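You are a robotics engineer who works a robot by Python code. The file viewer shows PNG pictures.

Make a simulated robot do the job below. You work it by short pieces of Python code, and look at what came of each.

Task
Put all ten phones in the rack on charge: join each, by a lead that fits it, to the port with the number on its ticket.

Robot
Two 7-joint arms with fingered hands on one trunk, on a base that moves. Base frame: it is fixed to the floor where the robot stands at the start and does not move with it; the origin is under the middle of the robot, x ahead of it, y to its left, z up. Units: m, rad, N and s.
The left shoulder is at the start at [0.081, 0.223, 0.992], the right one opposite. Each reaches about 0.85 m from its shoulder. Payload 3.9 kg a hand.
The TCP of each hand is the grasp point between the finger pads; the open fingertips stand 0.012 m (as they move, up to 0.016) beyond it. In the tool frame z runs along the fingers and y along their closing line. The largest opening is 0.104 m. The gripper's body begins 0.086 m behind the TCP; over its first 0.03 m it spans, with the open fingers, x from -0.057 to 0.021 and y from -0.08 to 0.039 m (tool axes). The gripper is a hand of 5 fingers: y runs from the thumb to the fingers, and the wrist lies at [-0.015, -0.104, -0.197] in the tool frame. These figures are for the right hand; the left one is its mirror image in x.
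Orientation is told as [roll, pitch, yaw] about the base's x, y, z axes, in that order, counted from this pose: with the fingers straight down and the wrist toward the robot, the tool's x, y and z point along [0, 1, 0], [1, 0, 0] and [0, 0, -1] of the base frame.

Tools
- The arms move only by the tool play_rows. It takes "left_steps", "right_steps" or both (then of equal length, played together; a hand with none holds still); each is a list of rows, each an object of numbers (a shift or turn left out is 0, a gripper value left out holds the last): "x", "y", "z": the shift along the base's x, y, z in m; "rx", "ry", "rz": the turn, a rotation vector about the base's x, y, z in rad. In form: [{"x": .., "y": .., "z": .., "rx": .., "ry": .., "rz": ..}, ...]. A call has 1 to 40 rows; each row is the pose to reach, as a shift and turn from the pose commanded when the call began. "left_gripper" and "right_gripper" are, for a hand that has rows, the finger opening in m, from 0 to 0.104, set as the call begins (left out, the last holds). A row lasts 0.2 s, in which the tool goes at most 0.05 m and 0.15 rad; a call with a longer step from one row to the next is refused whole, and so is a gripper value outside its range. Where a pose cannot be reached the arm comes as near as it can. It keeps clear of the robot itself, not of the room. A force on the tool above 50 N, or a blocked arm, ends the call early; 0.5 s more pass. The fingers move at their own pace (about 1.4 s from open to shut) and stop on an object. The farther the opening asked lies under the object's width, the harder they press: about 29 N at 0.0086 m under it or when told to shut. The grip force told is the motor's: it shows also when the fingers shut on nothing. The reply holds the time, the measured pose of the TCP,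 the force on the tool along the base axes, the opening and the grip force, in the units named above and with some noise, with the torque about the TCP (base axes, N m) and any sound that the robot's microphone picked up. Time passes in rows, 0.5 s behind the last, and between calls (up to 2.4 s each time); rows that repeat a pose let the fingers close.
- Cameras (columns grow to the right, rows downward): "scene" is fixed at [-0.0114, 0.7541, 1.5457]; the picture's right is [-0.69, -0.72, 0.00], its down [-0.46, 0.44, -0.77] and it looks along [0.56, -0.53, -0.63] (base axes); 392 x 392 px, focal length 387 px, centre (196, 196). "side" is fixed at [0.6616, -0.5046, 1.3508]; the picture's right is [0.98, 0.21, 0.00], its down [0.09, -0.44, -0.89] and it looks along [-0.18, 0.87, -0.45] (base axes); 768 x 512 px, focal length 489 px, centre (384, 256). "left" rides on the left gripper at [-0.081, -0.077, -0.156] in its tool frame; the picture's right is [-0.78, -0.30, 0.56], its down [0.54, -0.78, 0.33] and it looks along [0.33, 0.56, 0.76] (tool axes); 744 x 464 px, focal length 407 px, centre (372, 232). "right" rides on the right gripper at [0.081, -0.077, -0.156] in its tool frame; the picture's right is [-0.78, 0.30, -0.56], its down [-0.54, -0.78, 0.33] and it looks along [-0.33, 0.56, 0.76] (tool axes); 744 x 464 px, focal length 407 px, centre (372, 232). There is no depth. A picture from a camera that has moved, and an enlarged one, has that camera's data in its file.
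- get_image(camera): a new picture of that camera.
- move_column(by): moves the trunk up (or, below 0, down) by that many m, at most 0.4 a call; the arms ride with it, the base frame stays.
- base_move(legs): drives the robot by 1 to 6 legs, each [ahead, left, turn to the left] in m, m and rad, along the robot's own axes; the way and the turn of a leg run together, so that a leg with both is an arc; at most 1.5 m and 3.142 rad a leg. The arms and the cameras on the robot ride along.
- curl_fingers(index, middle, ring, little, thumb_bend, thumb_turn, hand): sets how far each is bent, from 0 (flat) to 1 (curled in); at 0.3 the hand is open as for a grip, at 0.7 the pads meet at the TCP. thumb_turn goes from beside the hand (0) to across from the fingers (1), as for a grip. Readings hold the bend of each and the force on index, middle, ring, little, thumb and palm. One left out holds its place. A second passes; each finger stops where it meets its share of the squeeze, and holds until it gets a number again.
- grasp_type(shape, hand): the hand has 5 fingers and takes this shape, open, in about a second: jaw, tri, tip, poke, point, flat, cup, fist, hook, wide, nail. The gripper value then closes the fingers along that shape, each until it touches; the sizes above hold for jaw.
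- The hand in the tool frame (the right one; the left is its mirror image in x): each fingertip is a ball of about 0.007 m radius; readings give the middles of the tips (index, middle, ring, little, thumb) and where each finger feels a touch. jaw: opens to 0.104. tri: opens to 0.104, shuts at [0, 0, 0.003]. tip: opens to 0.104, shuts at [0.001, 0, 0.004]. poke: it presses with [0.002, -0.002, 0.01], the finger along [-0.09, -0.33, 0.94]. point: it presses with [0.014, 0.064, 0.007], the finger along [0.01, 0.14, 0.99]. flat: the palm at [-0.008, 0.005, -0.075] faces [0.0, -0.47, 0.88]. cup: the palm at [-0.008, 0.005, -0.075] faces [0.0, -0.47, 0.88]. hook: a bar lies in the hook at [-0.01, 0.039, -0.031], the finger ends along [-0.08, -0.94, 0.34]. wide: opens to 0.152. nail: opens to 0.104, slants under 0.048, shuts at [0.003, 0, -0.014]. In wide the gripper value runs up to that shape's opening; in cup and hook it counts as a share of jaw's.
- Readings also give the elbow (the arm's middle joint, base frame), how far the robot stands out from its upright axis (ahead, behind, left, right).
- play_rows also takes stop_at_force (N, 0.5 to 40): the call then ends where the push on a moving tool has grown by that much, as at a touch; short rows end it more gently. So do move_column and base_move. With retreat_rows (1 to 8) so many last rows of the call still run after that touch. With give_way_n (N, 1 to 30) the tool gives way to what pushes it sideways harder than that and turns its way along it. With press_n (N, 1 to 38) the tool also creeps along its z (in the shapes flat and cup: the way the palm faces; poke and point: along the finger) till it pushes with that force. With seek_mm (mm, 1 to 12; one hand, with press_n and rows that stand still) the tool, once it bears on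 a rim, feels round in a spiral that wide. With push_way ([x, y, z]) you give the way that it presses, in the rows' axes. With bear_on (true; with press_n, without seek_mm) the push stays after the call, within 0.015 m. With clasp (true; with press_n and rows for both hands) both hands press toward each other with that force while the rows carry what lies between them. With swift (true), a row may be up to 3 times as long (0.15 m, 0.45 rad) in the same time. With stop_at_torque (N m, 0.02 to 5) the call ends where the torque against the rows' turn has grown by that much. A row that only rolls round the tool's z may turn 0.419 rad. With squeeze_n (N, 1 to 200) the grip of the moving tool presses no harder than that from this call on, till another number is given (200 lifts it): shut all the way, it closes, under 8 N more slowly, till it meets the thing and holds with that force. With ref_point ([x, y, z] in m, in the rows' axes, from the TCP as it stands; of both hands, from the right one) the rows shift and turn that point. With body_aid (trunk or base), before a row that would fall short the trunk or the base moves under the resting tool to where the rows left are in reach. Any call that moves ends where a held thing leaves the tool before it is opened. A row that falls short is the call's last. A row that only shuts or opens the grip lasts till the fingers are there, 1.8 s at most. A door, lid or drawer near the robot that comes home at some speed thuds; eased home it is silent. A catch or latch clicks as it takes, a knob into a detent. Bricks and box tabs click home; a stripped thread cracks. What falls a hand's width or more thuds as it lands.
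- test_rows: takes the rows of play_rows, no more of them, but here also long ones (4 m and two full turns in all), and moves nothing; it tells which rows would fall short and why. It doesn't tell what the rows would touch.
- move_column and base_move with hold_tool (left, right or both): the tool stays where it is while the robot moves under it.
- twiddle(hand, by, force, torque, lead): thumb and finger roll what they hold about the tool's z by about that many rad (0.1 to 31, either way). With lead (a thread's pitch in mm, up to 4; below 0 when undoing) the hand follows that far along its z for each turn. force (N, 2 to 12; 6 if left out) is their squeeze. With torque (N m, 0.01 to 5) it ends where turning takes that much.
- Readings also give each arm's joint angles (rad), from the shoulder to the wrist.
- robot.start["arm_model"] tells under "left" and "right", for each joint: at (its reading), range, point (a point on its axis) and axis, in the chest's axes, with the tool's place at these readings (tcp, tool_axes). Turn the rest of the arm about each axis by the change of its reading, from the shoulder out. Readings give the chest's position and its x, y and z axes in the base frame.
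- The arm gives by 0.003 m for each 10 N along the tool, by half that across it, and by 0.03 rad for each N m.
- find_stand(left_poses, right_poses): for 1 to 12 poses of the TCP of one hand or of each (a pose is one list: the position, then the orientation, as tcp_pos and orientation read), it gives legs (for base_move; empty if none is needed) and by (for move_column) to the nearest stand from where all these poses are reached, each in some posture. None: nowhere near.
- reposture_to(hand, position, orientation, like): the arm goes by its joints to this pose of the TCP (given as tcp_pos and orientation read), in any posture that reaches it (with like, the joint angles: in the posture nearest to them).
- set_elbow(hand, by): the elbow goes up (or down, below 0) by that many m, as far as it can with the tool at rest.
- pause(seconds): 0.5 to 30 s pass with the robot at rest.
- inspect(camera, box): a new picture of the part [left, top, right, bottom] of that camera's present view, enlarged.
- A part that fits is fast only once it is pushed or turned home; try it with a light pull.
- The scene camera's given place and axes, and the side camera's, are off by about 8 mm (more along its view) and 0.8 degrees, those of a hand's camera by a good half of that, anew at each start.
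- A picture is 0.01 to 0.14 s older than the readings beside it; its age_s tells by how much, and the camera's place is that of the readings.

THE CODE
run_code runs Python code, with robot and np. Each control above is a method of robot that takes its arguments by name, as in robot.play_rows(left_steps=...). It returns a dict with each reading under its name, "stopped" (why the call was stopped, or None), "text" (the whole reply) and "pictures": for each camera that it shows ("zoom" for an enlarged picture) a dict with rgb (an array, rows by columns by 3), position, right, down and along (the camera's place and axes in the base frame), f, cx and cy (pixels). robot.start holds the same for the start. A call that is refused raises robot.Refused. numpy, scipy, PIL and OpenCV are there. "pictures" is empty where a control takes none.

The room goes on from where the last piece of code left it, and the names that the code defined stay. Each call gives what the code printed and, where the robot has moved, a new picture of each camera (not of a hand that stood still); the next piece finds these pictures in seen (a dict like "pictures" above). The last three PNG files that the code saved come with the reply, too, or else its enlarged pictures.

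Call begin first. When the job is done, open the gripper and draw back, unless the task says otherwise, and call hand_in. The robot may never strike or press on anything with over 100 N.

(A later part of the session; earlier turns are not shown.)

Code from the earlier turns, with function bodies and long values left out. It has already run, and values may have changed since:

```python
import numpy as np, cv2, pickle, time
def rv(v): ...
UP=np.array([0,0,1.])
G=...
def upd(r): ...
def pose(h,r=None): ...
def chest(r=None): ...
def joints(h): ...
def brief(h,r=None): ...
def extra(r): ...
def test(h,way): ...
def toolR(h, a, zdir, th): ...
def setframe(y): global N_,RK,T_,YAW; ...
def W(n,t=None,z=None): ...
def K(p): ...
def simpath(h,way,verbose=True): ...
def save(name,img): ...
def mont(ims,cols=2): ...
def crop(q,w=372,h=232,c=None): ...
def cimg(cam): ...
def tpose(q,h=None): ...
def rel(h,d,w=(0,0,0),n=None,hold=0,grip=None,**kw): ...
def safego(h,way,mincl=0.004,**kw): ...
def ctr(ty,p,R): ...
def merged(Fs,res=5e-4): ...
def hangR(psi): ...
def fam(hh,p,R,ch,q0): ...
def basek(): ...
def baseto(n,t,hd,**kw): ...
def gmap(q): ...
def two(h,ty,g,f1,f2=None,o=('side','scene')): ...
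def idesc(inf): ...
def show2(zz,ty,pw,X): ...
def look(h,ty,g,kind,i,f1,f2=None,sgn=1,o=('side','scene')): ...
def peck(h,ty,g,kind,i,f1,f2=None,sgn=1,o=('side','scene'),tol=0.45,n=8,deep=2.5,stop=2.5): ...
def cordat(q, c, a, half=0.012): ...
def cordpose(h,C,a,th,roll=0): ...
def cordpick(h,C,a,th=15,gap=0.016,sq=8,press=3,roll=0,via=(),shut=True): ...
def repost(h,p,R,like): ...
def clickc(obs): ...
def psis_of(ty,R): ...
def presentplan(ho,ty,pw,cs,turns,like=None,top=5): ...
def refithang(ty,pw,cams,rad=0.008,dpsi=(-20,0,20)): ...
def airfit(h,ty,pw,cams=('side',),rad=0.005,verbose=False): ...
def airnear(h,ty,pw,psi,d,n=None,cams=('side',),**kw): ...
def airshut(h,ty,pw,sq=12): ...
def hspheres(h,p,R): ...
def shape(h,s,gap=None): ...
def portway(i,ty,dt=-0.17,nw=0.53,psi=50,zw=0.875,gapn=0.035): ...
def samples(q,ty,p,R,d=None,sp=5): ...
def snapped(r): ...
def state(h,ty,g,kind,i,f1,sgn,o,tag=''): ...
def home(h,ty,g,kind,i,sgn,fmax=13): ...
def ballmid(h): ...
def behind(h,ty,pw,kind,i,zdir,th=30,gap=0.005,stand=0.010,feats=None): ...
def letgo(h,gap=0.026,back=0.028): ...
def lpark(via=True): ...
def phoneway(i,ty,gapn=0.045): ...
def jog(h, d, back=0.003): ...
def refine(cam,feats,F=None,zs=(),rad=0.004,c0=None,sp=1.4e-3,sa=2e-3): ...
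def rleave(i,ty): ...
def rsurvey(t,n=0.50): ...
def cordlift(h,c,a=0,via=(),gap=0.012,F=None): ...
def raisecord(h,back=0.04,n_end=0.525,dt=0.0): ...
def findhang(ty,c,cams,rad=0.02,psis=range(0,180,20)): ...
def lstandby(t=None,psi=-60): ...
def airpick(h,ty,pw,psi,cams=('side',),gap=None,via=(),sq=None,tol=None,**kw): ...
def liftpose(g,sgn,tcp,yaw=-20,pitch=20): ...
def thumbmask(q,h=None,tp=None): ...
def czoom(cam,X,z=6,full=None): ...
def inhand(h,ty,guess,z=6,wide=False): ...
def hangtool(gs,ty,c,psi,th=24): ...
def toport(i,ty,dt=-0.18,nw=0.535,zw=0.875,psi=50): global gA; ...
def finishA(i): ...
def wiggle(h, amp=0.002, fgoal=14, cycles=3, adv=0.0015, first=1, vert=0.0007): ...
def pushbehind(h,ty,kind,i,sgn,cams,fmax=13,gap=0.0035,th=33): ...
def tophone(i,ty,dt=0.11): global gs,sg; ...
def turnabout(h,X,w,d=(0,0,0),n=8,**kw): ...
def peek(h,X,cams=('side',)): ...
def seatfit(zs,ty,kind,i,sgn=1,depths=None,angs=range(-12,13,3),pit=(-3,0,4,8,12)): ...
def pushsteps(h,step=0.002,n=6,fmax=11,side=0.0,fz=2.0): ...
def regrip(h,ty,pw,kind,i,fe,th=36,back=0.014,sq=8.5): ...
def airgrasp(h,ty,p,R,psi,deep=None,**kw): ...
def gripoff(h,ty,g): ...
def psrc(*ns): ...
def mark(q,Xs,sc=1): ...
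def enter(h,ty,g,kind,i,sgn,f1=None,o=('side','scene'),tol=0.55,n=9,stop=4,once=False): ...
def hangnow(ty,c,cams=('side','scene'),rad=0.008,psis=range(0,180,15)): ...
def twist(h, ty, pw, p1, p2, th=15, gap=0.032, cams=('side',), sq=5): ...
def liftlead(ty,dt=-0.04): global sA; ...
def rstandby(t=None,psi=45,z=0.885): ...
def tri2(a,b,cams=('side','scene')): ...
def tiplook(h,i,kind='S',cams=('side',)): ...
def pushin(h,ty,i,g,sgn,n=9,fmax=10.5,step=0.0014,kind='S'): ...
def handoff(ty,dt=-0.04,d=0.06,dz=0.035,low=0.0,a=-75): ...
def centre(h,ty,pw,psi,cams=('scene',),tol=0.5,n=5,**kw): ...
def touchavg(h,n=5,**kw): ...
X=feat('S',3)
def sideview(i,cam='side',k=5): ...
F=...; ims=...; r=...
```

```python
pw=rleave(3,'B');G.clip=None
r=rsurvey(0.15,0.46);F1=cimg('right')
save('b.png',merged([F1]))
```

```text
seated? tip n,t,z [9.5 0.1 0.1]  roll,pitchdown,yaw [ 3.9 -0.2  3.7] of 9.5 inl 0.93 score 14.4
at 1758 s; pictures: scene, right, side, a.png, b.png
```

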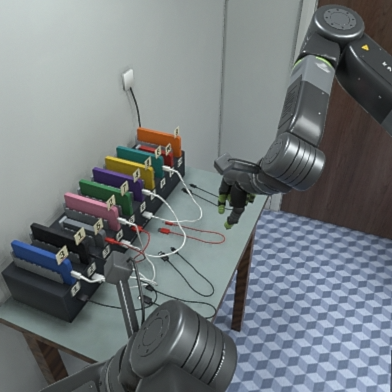

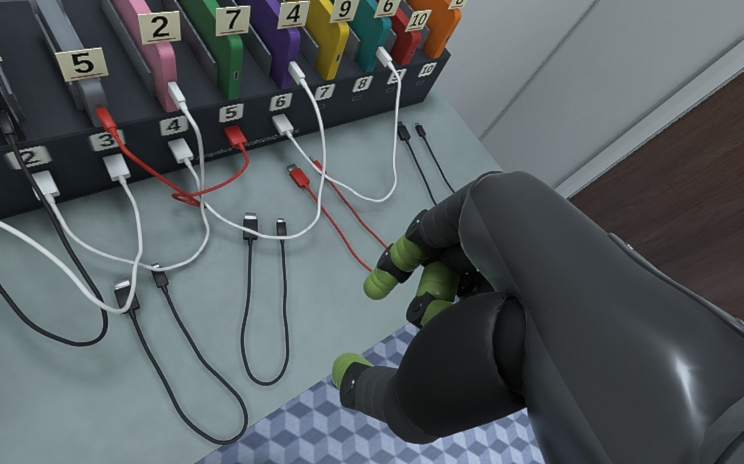

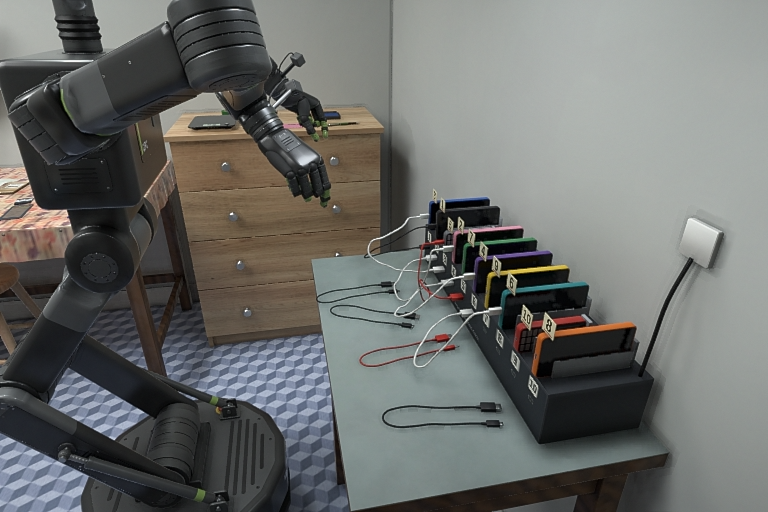

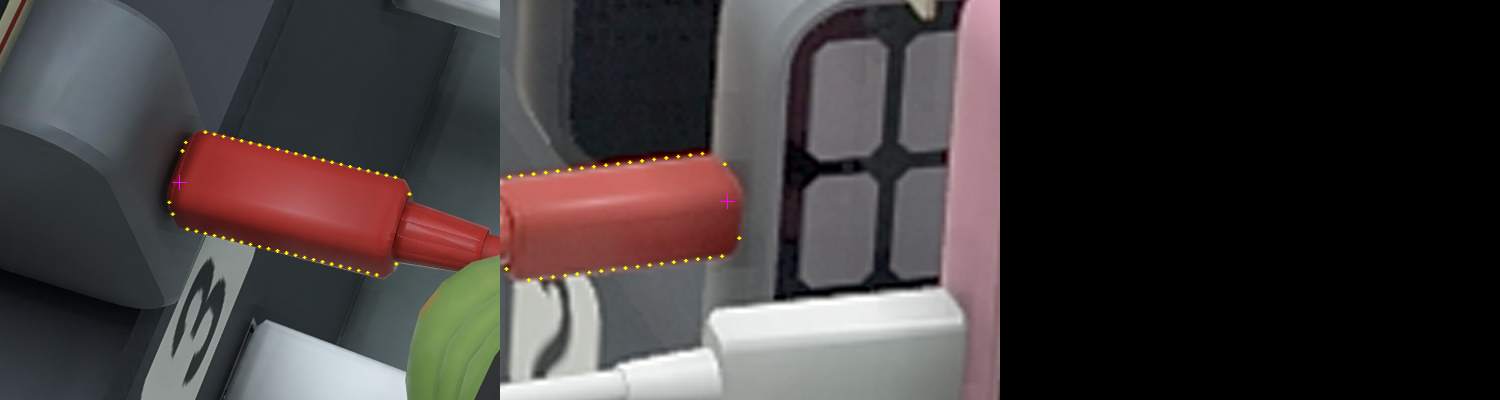

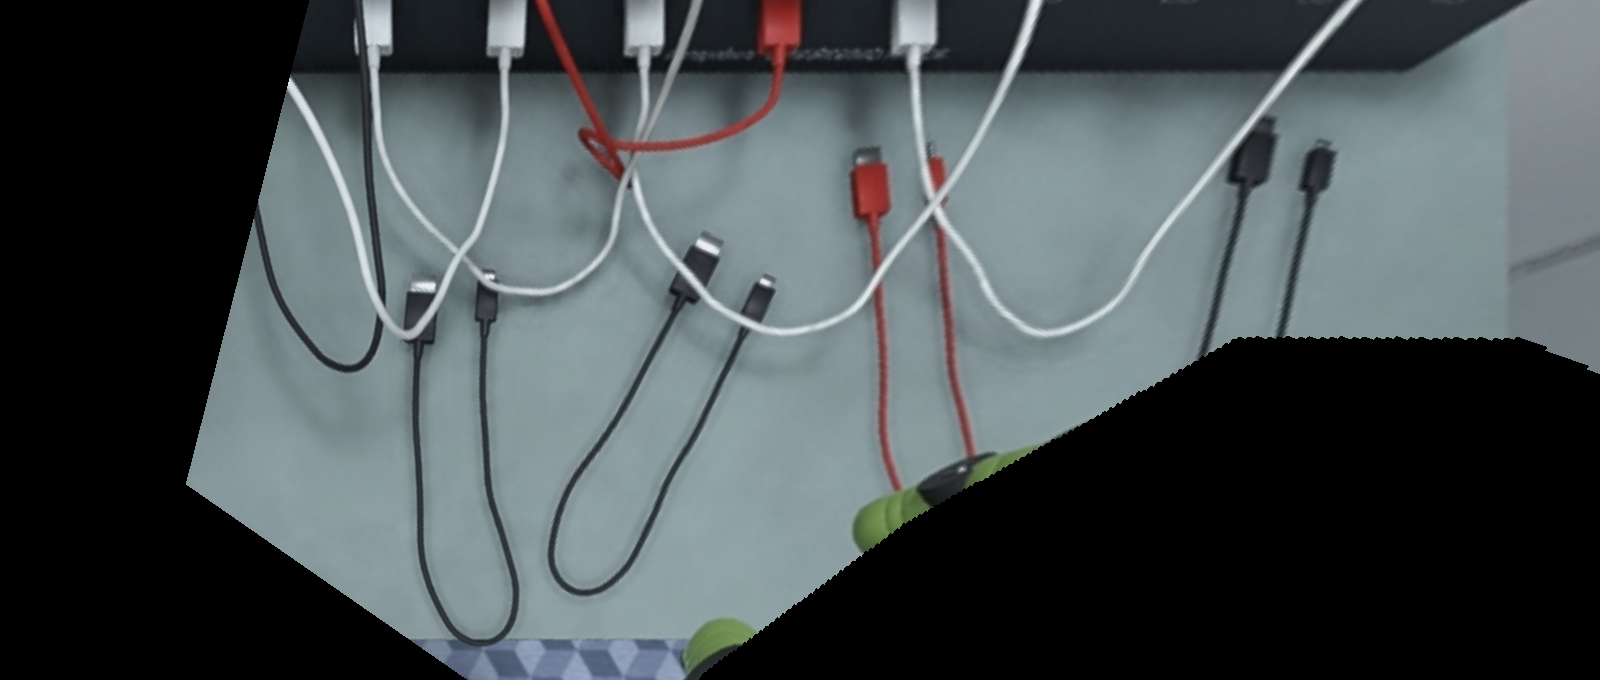

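```python
for n in (0.49,0.51,0.53):
    C,s=cordat(F1,(n,0.235),0);print(np.round(K(C),4),s)
C,s=cordat(F1,(0.508,0.235),0)
ok=cordlift('right',K(C)[:2],a=0,gap=0.012);print(ok,brief('right'))
```

```text
[0.49   0.2337 0.7807] 132.3464218765899
[0.51   0.2349 0.7807] 138.72921255379015
[0.53   0.2355 0.7807] 136.50342932727185
cord [0.508  0.2346 0.7807] 85
off [-0.4  0.1  0.8] [3.3, 0.1, 0.0, 0.1, 0.0, 0.0] [[0.0061, 0.0135, -0.0065], None, None, None, None]
lift 0.0002 [0.1, 0.0] None
True right p=[0.3717 0.415  0.7966] o=[ 0.004 -0.001 -1.159] F=[-0.2, 0.7, -0.3] gap=0.0002 grip=5.4 ff=[0.1, 0.1, 0.0, 0.0, 0.0, 0.0] q=[1.452, 0.028, -2.079, 1.353, -1.735, 1.677, -0.176] stop=None
at 1772 s; pictures: scene, right, side, a.png
```

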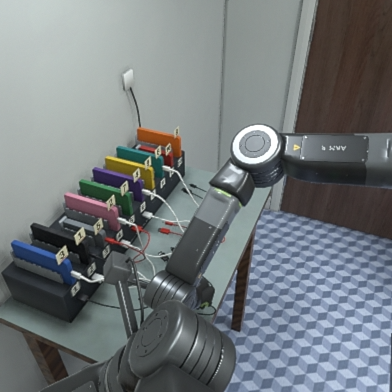

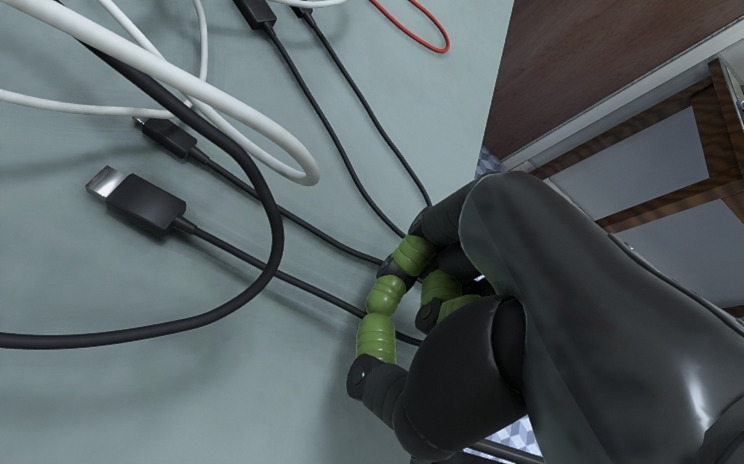

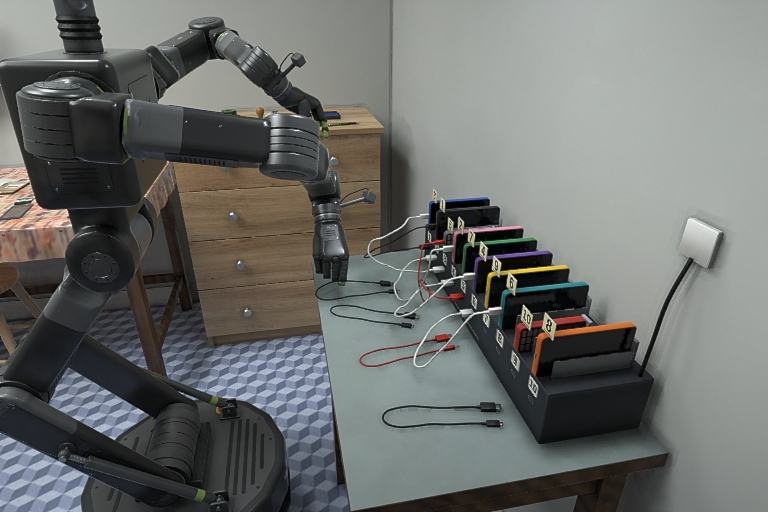

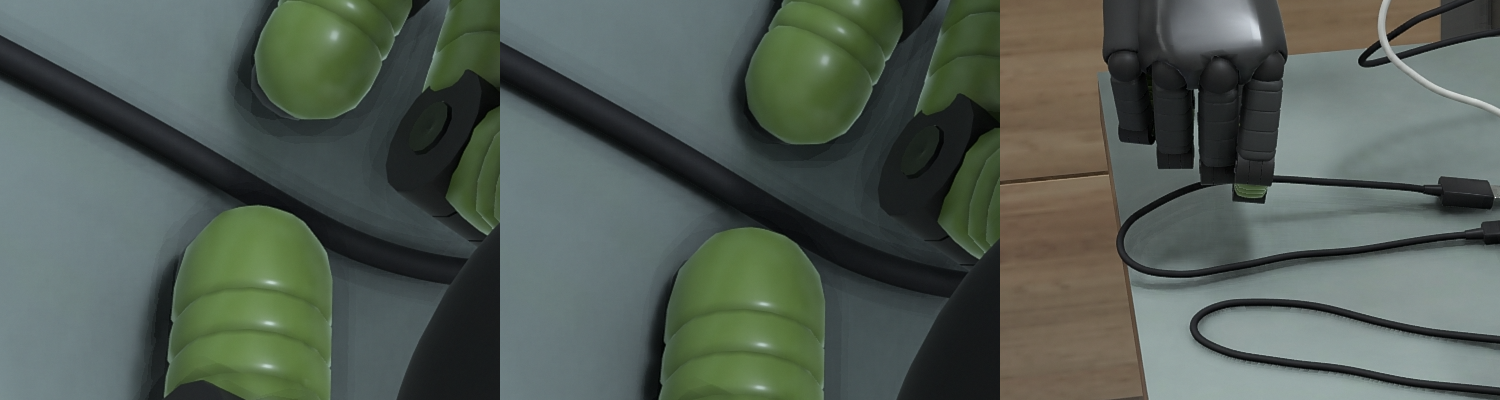

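```python
r=raisecord('right',back=0.035,n_end=0.48);p,R=pose('right');r=safego('right',[(p+UP*0.035,R)],step=0.008,hold=2)
save('b.png',czoom('side',W(0.53,0.22,0.88),z=2.6)['rgb'])
bt=basek()[1]
r=safego('right',[(W(0.50,bt-0.04,1.04),toolR('right',hangR(35),-UP,0))],step=0.012,ast=0.04,hold=1);print(brief('right'))
```

```text
right p=[0.3557 0.4401 1.0391] o=[ 0.004 -0.005 -0.56 ] F=[-0.9, -0.3, 0.0] gap=0.0002 grip=4.7 ff=[0.0, 0.0, 0.1, 0.0, 0.0, 0.0] q=[2.058, 0.115, -1.955, 1.792, -1.552, 1.705, -0.618] stop=None
at 1784 s; pictures: scene, right, side, b.png
```

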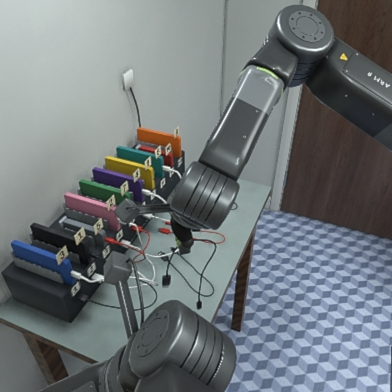

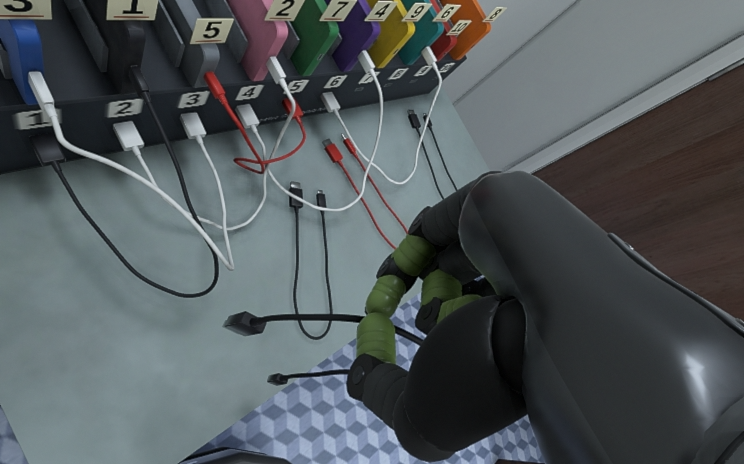

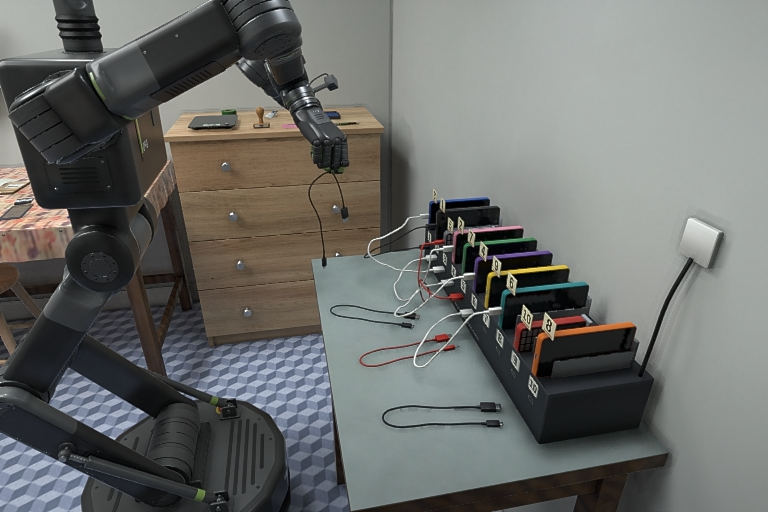

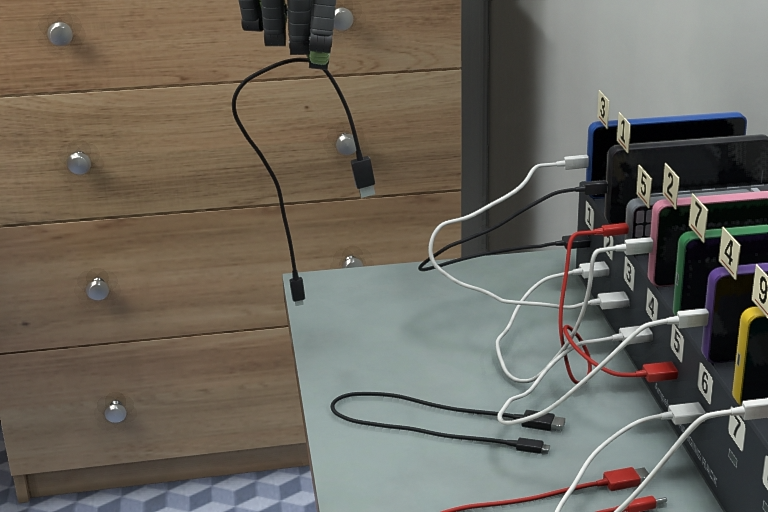

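```python
baseto(0.075,-0.06,0)
r=lstandby();print(brief('left'))
bt=basek()[1]
r=safego('right',[(W(0.53,bt-0.01,1.015),toolR('right',hangR(35),-UP,0))],step=0.012,ast=0.04,hold=2);print(brief('right'))
upd(robot.pause(seconds=2))
pw,inf=findhang('A',pose('right')[0]+hangR(35)*0.032-UP*0.095,['side','right']);print(psis_of('A',pw[1]))
```

```text
base [ 0.077 -0.066  0.26 ] None []
left p=[0.3793 0.3538 0.9712] o=[ 0.91  -0.008 -2.219] F=[0.0, 0.7, 0.1] gap=0.0344 grip=0.1 ff=[0.0, 0.1, 0.0, 0.0, 0.0, 0.1] q=[1.677, 1.159, -1.986, 1.613, -0.422, 1.25, 0.225] stop=None
right p=[0.5176 0.1403 1.0145] o=[ 0.004 -0.001 -0.554] F=[0.15, -0.3, -0.48] gap=0.0002 grip=5.6 ff=[0.0, 0.1, 0.1, 0.0, 0.1, 0.0] q=[1.99, 0.042, -1.984, 1.641, -1.595, 1.672, -0.675] stop=None
centre [ 0.5594 -0.0541  0.9254] axis [ 0.04  0.04 -1.  ] psi 41 inl 0.61 score 11.6 [[0.1, -0.0], [-0.1, 1.4]] from guess [0.002 0.003 0.006]
[np.float64(-49.06491872611941)]
at 1799 s; pictures: scene, right, left, side, a.png
```

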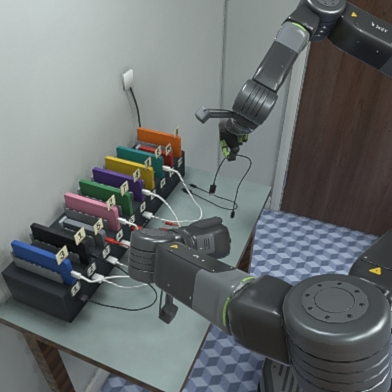

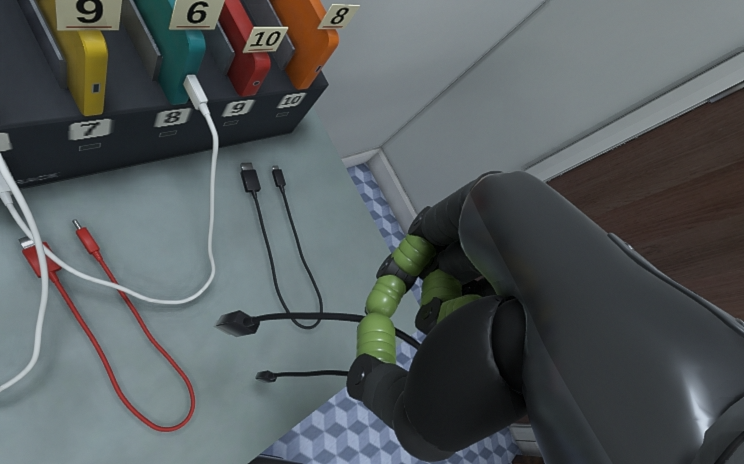

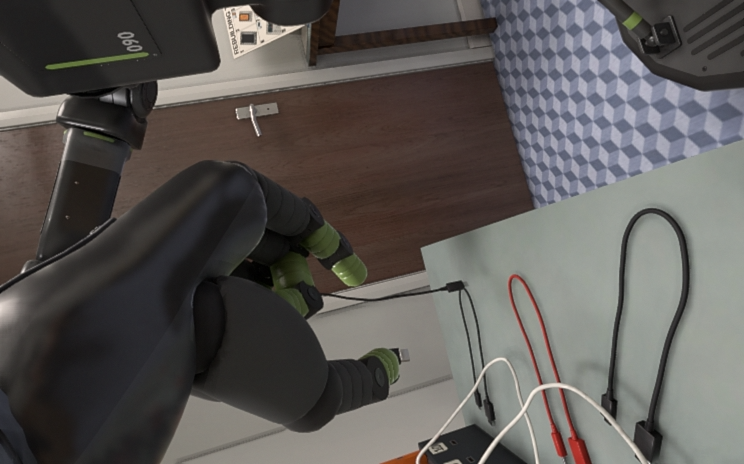

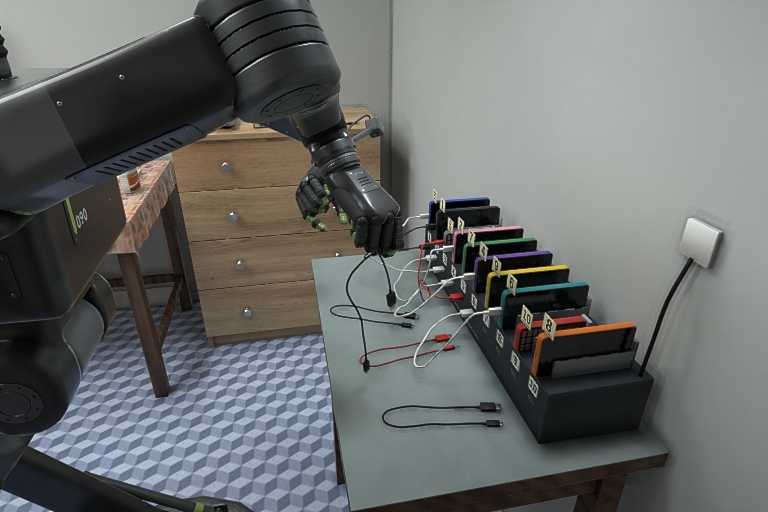

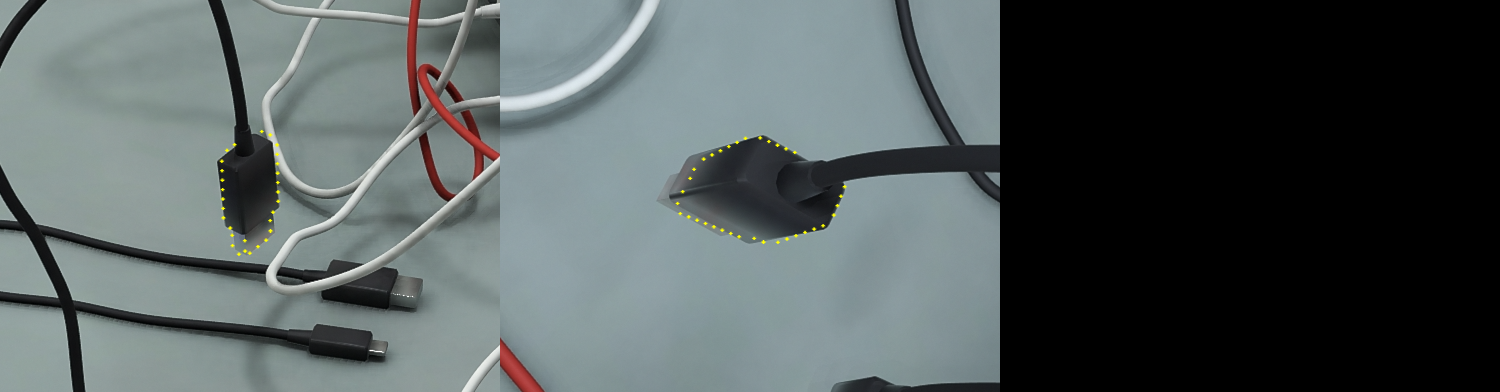

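```python
G.im=[];pw=hangnow('A',ctr('A',*pw),cams=('side','scene','right'),rad=0.004,psis=range(20,60,8));im0=G.im
gA=airpick('left','A',pw,psis_of('A',pw[1])[0],th=37,back=0.0145,deep=-0.0005)
print(gripoff('left','A',gA) if gA is not None else None)
```

```text
centre [ 0.5591 -0.0533  0.9247] axis [ 0.05  0.03 -1.  ] psi 35 inl 0.75 [[-0.0, -0.3], [-0.0, 0.2], [8.0, -5.3]] -55.0
  centre [ 0.559  -0.0532  0.9237] axis [ 0.12  0.1  -0.99] psi 35 inl 0.95 md 0.0 D [0.4 0.1 0.4] to go [38.3  0.5 -1.8] turn 6.2
  centre [ 0.5589 -0.0533  0.924 ] axis [ 0.12  0.14 -0.98] psi 35 inl 0.80 md -2.3 D [-0.5  0.7  1.3] to go [12.4  0.7  0. ] turn 2.1
  centre [ 0.559  -0.0557  0.9226] axis [ 0.11  0.2  -0.97] psi 35 inl 0.74 md -0.3 D [0.4 0.8 1.6] to go [2.8 1.8 0.6] turn 3.7
  centre [ 0.5594 -0.0562  0.9234] axis [ 0.12  0.17 -0.98] psi 35 inl 0.75 md -0.5 D [-0.6  0.9  1.4] to go [1.2 1.  1.1] turn 1.9
  centre [ 0.56   -0.055   0.9232] axis [ 0.1   0.21 -0.97] psi 35 inl 0.74 md 0.2 D [-0.5  0.5  0.7] to go [-0.8 -1.1 -0.8] turn 4.5
gap 0.0085 [5.5, 5.5] [[-0.0008, 0.0045, 0.0034], None, None, None, [-0.0004, -0.0114, 0.0024]]
gap 0.0066 [12.1, 0.1, 0.0, 0.1, 12.0, 0.0] [[-0.0007, 0.0104, 0.0051], [-0.0002, -0.0154, 0.0026]] [[-0.0019, 0.0059, 0.0052], None, None, None, [0.0001, -0.0092, 0.0026]]
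c(tool) [-3.6 -1.4  2.4] axis [-0.807 -0.027  0.59 ] y [ 0.01  -0.999 -0.032] inl 0.81
pinch 14.2 mm behind the front, plug -3.0 mm outward, theta 36, yaw -2
at 1809 s; pictures: scene, left, side, a.png
```

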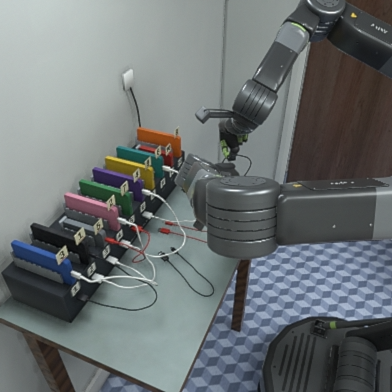

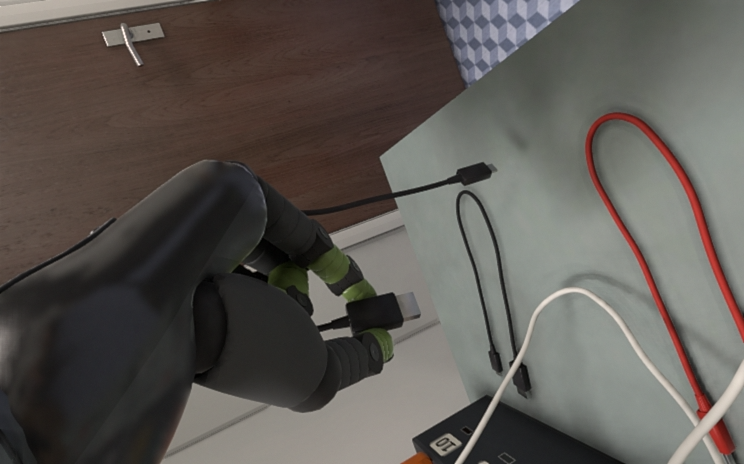

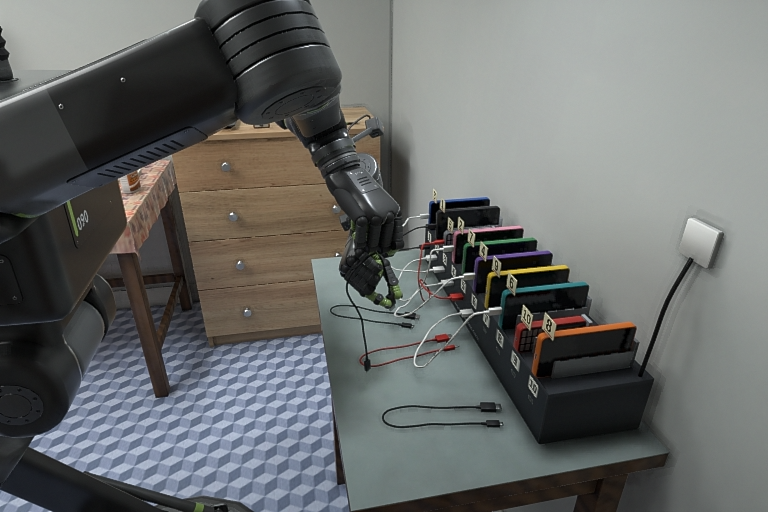

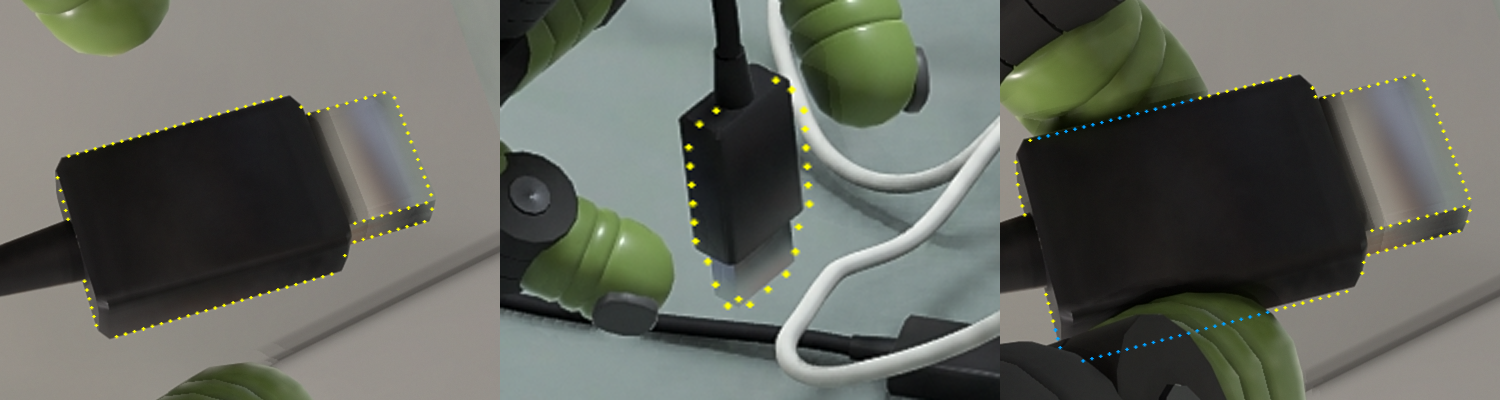

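```python
def repinch(h,ty,g,out,sq,gap=0.024):
    pt,Rt=tpose(cimg(h));p,R=pt+Rt@g[0],Rt@g[1];ax=R[:,2] if ty=='A' else R[:,1];ax=ax*np.sign(ax@Rt[:,2])
    rel(h,[0,0,0],n=1,hold=5,grip=gap);rel(h,-ax*out,n=3,hold=3)
    p,R,inf,zq,q=airfit(h,ty,(p,R),('side',) if h=='left' else ('scene',));pt,Rt=tpose(q);print('before',gripoff(h,ty,(Rt.T@(p-pt),Rt.T@R)),'inl %.2f'%inf['inl']);im=G.im
    g=airshut(h,ty,(p,R),sq);save('a.png',mont(im+G.im,3));print(gripoff(h,ty,g) if g is not None else None);return g
gA=repinch('left','A',gA,0.0022,12)
```

```text
before pinch 14.3 mm behind the front, plug 2.5 mm outward, theta 36, yaw 0 inl 0.77
gap 0.0062 [6.0, 5.9] [[0.0003, 0.0088, 0.0058], None, None, None, [-0.0003, -0.0079, 0.0041]]
gap 0.0067 [12.7, 0.0, 0.1, 0.0, 12.7, 0.0] [[-0.0007, 0.0118, 0.004], [-0.0005, -0.0133, 0.0038]] [[0.0001, 0.0082, 0.0048], None, None, None, [0.0005, -0.0083, 0.0027]]
c(tool) [-2.2  0.8  3.8] axis [-0.796 -0.03   0.604] y [ 0.008 -0.999 -0.039] inl 0.77
pinch 13.9 mm behind the front, plug -1.1 mm outward, theta 37, yaw -2
at 1816 s; pictures: scene, side, a.png
```

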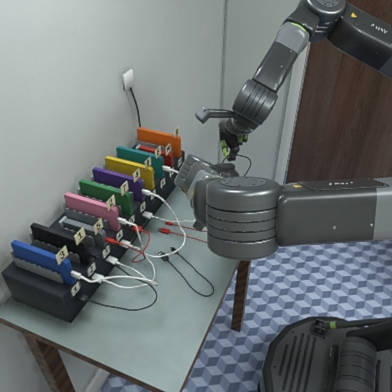

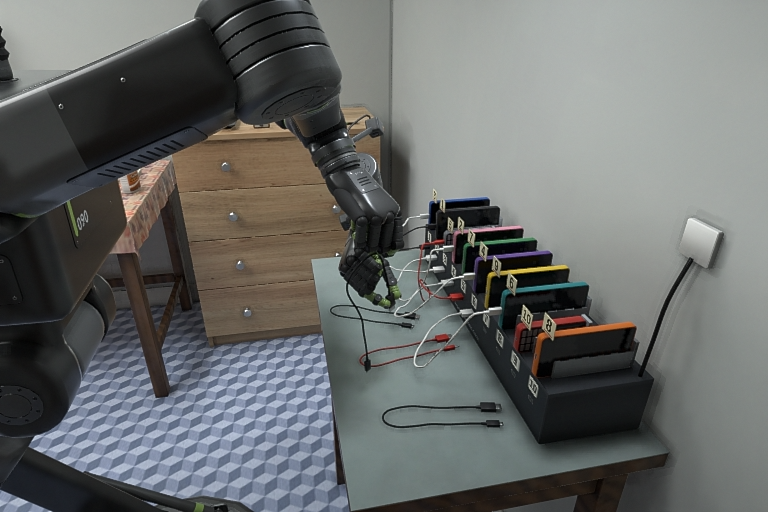

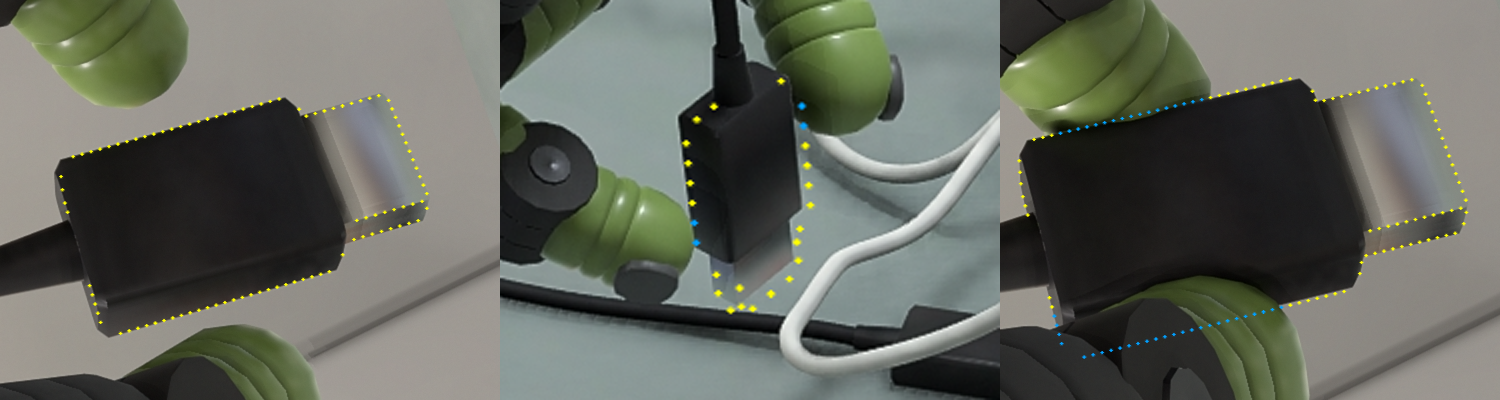

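```python
pw=handoff('M',d=0.055,dz=0.03,low=0.025)
if pw is not None:print(psis_of('M',pw[1]))
```

```text
left p=[0.5753 0.1358 1.212 ] o=[-1.003 -0.015  1.667] F=[-0.06, 0.13, -0.04] gap=0.0083 grip=12.5 ff=[13.1, 0.0, 0.1, 0.1, 13.1, 0.0] q=[2.285, -0.019, -1.894, 1.749, -1.925, 1.717, 0.119] stop=None
centre [ 0.5534 -0.0594  0.893 ] axis [-0.01 -0.   -1.  ] psi 174 inl 0.89 score 13.9 [[-0.0, -0.0], [-0.0, 0.0]] from guess [-0.006 -0.001  0.006]
[np.float64(-5.551462631269615)]
at 1846 s; pictures: scene, right, left, side, a.png
```

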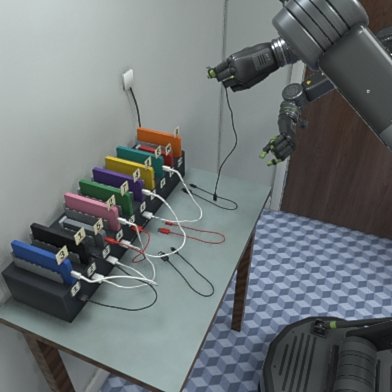

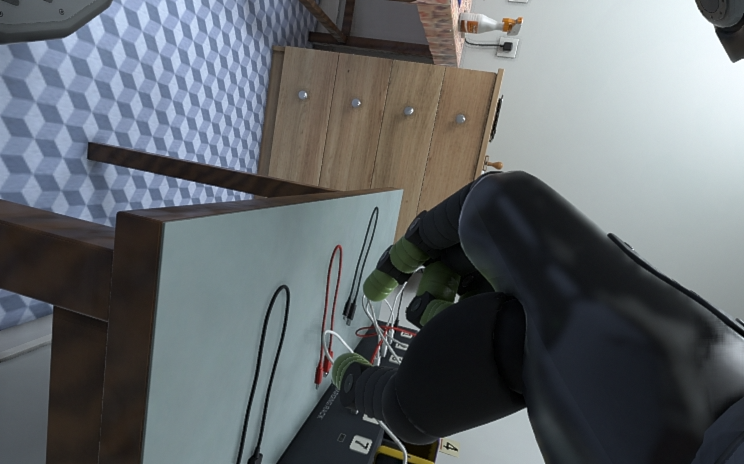

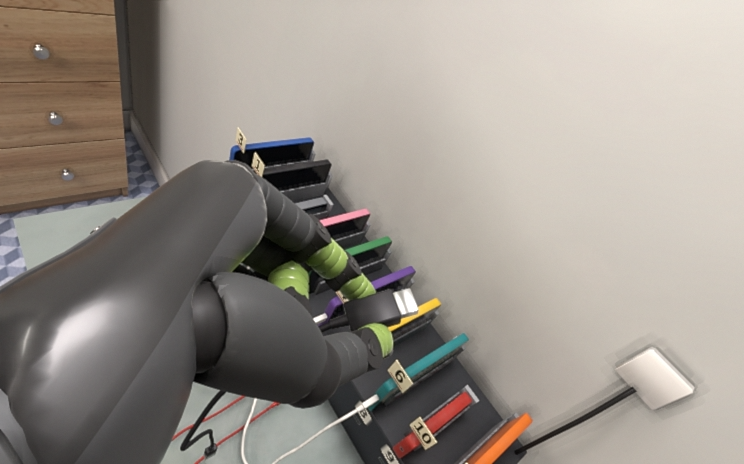

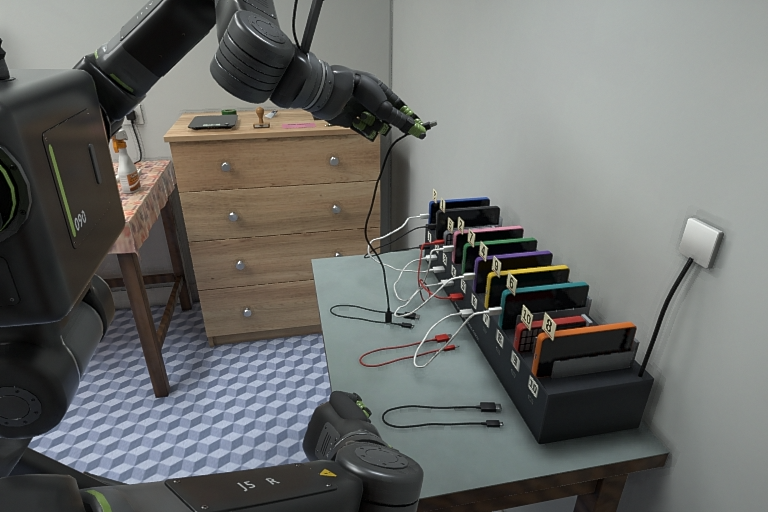

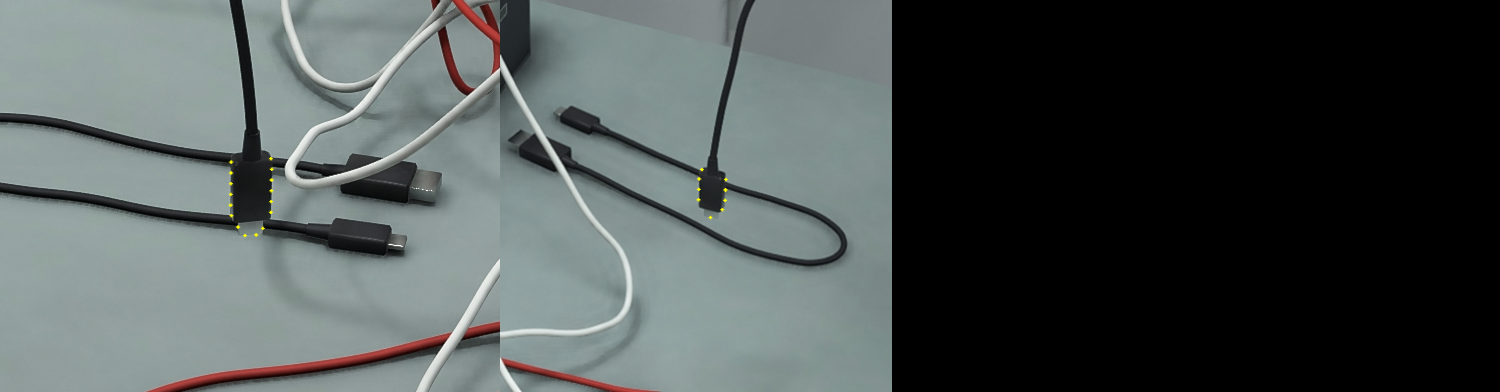

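```python
c=ctr('M',*pw);p,R=pose('left');Rz=rv(UP*np.radians(35));cc=W(0.555,-0.07,0.893)
goal=(cc+Rz@(p-c),Rz@R);print(fam('left',*goal,chest(),joints('left'))[:2],test('left',[goal])[:100])
r=safego('left',[goal],step=0.01,ast=0.05,hold=2)
if r is not None:
    upd(robot.pause(seconds=2.5));print(brief('left'))
    G.im=[];pw=hangnow('M',cc,rad=0.012);save('a.png',mont(G.im,4))
```

```text
(np.float64(-0.08227347425438827), array([ 2.2458, -0.3514, -2.1033,  1.116 , -1.568 ,  1.9571,  0.1842])) every row is in reach
left fingertips at the last pose, as now bent (base frame): [[0.585, 0.168, 1.
left p=[0.5904 0.1536 1.2138] o=[-1.    -0.014  2.244] F=[-0.11, 0.06, -0.14] gap=0.0079 grip=12.4 ff=[13.0, 0.0, 0.1, 0.1, 13.0, 0.0] q=[2.215, -0.328, -2.012, 1.152, -1.663, 2.014, 0.176] stop=None
centre [ 0.5534 -0.0594  0.8931] axis [-0.01  0.   -1.  ] psi 174 inl 0.90 [[-0.0, -0.0], [-0.0, 0.0]] -6.0
at 1852 s; pictures: scene, left, side, a.png
```

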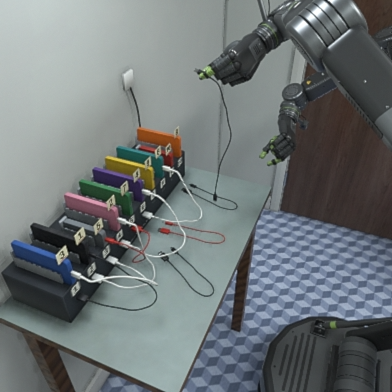

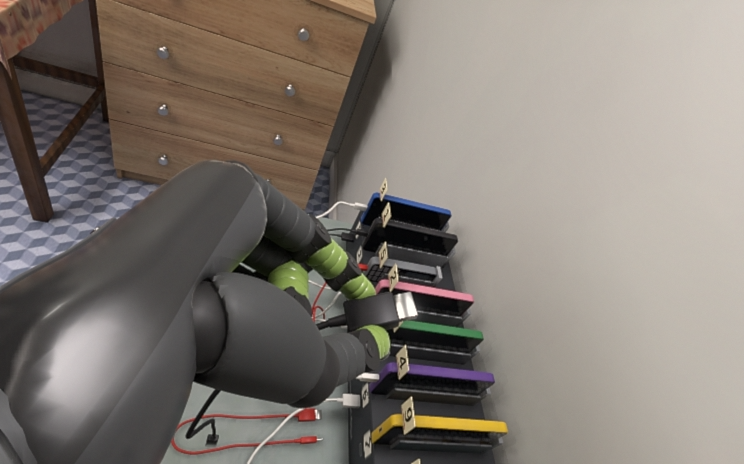

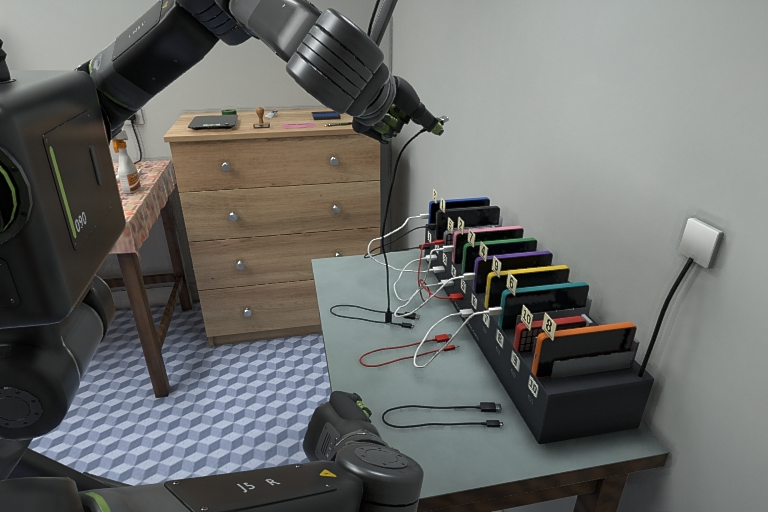

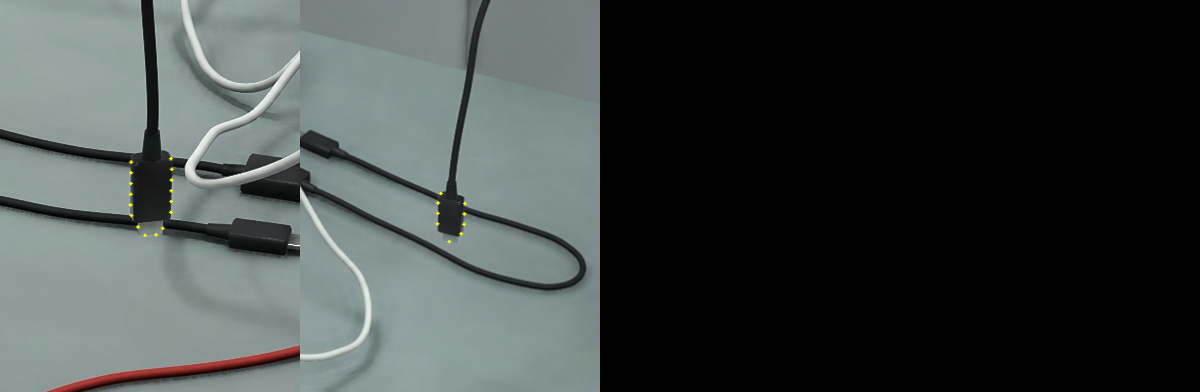

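```python
for psi in (-6,0,6):
    pg,Rg,u=airgrasp('right','M',*pw,psi,th=37,back=0.012)
    way=[(pg-u*0.10+UP*0.01,Rg),(pg-u*0.04,Rg),(pg,Rg)];res=simpath('right',way);print(psi,test('right',way)[:60])
```

```text
sim maxerr 0.116 minmarg 0.05 clear 0.099 other 0.163 [ 0.26  0.13 -0.59  2.02 -2.81  1.07  2.06]
-6 every row is in reach
right fingertips at the last pose, as 
sim maxerr 0.116 minmarg 0.05 clear 0.099 other 0.163 [ 0.26  0.13 -0.59  2.02 -2.81  1.07  2.06]
0 every row is in reach
right fingertips at the last pose, as 
sim maxerr 0.116 minmarg 0.05 clear 0.099 other 0.163 [ 0.26  0.13 -0.59  2.02 -2.81  1.07  2.06]
6 every row is in reach
right fingertips at the last pose, as
at 1852 s; pictures: scene, side
```

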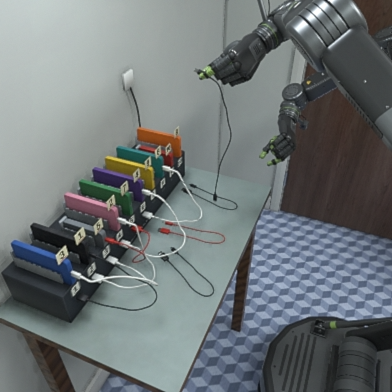

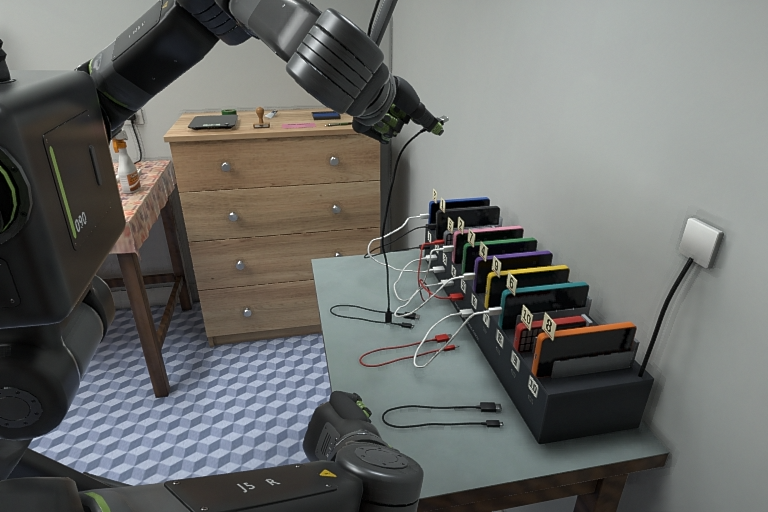

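```python
gs=airpick('right','M',pw,6,cams=('scene',),th=38,back=0.012,tol=0.9,deep=0.0)
print(gripoff('right','M',gs) if gs is not None else None);print(brief('right'))
```

```text
centre [ 0.5533 -0.0603  0.894 ] axis [ 0.02 -0.   -1.  ] psi 174 inl 0.88 md 0.0 D [ 0.2  0.5 -0.5] to go [41.5  5.2 -0.7] turn 1.6
  centre [ 0.5552 -0.0652  0.893 ] axis [ 0.02  0.02 -1.  ] psi 174 inl 0.90 md -1.0 D [ 0.1 -0.3  0.5] to go [13.8 -9.4  2.2] turn 0.8
  centre [ 0.5562 -0.0672  0.8931] axis [ 0.    0.01 -1.  ] psi 2 inl 0.85 md -0.4 D [ 0.5 -0.6  0.9] to go [ 1.3 -0.6 -1.7] turn 8.4
  centre [ 0.5565 -0.0672  0.8937] axis [ 0.02 -0.01 -1.  ] psi 3 inl 0.82 md -0.4 D [ 0.3 -0.3  0.5] to go [-1.4 -1.1 -0.6] turn 9.1
  centre [ 0.5553 -0.0674  0.8953] axis [ 0.02  0.   -1.  ] psi 2 inl 0.87 md 0.8 D [ 0.9  0.4 -0. ] to go [-1.1  0.4  0. ] turn 8.9
gap 0.0021 [5.2, 5.1] [[0.0009, 0.0019, 0.0039], None, None, None, [-0.0007, -0.0044, 0.0024]]
gap 0.0012 [8.7, 0.0, 0.1, 0.1, 8.6, 0.0] [[0.0009, 0.0067, 0.0039], [0.0004, -0.0101, 0.0024]] [[0.0005, 0.0019, 0.0035], None, None, None, [-0.0001, -0.0048, 0.0027]]
c(tool) [ 1.5 -1.7  4.5] axis [ 0.782 -0.119  0.612] y [-0.612  0.039  0.79 ] inl 0.70
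pinch 11.8 mm behind the front, plug -0.1 mm outward, theta 38, yaw -7
right p=[0.5336 0.1573 0.8974] o=[-0.926 -0.013  1.864] F=[-0.05, -0.21, 0.17] gap=0.0012 grip=8.5 ff=[8.7, 0.0, 0.1, 0.1, 8.6, 0.0] q=[1.482, 0.503, -2.054, 2.03, -0.049, -0.88, 0.599] stop=None
at 1865 s; pictures: scene, right, side, a.png
```

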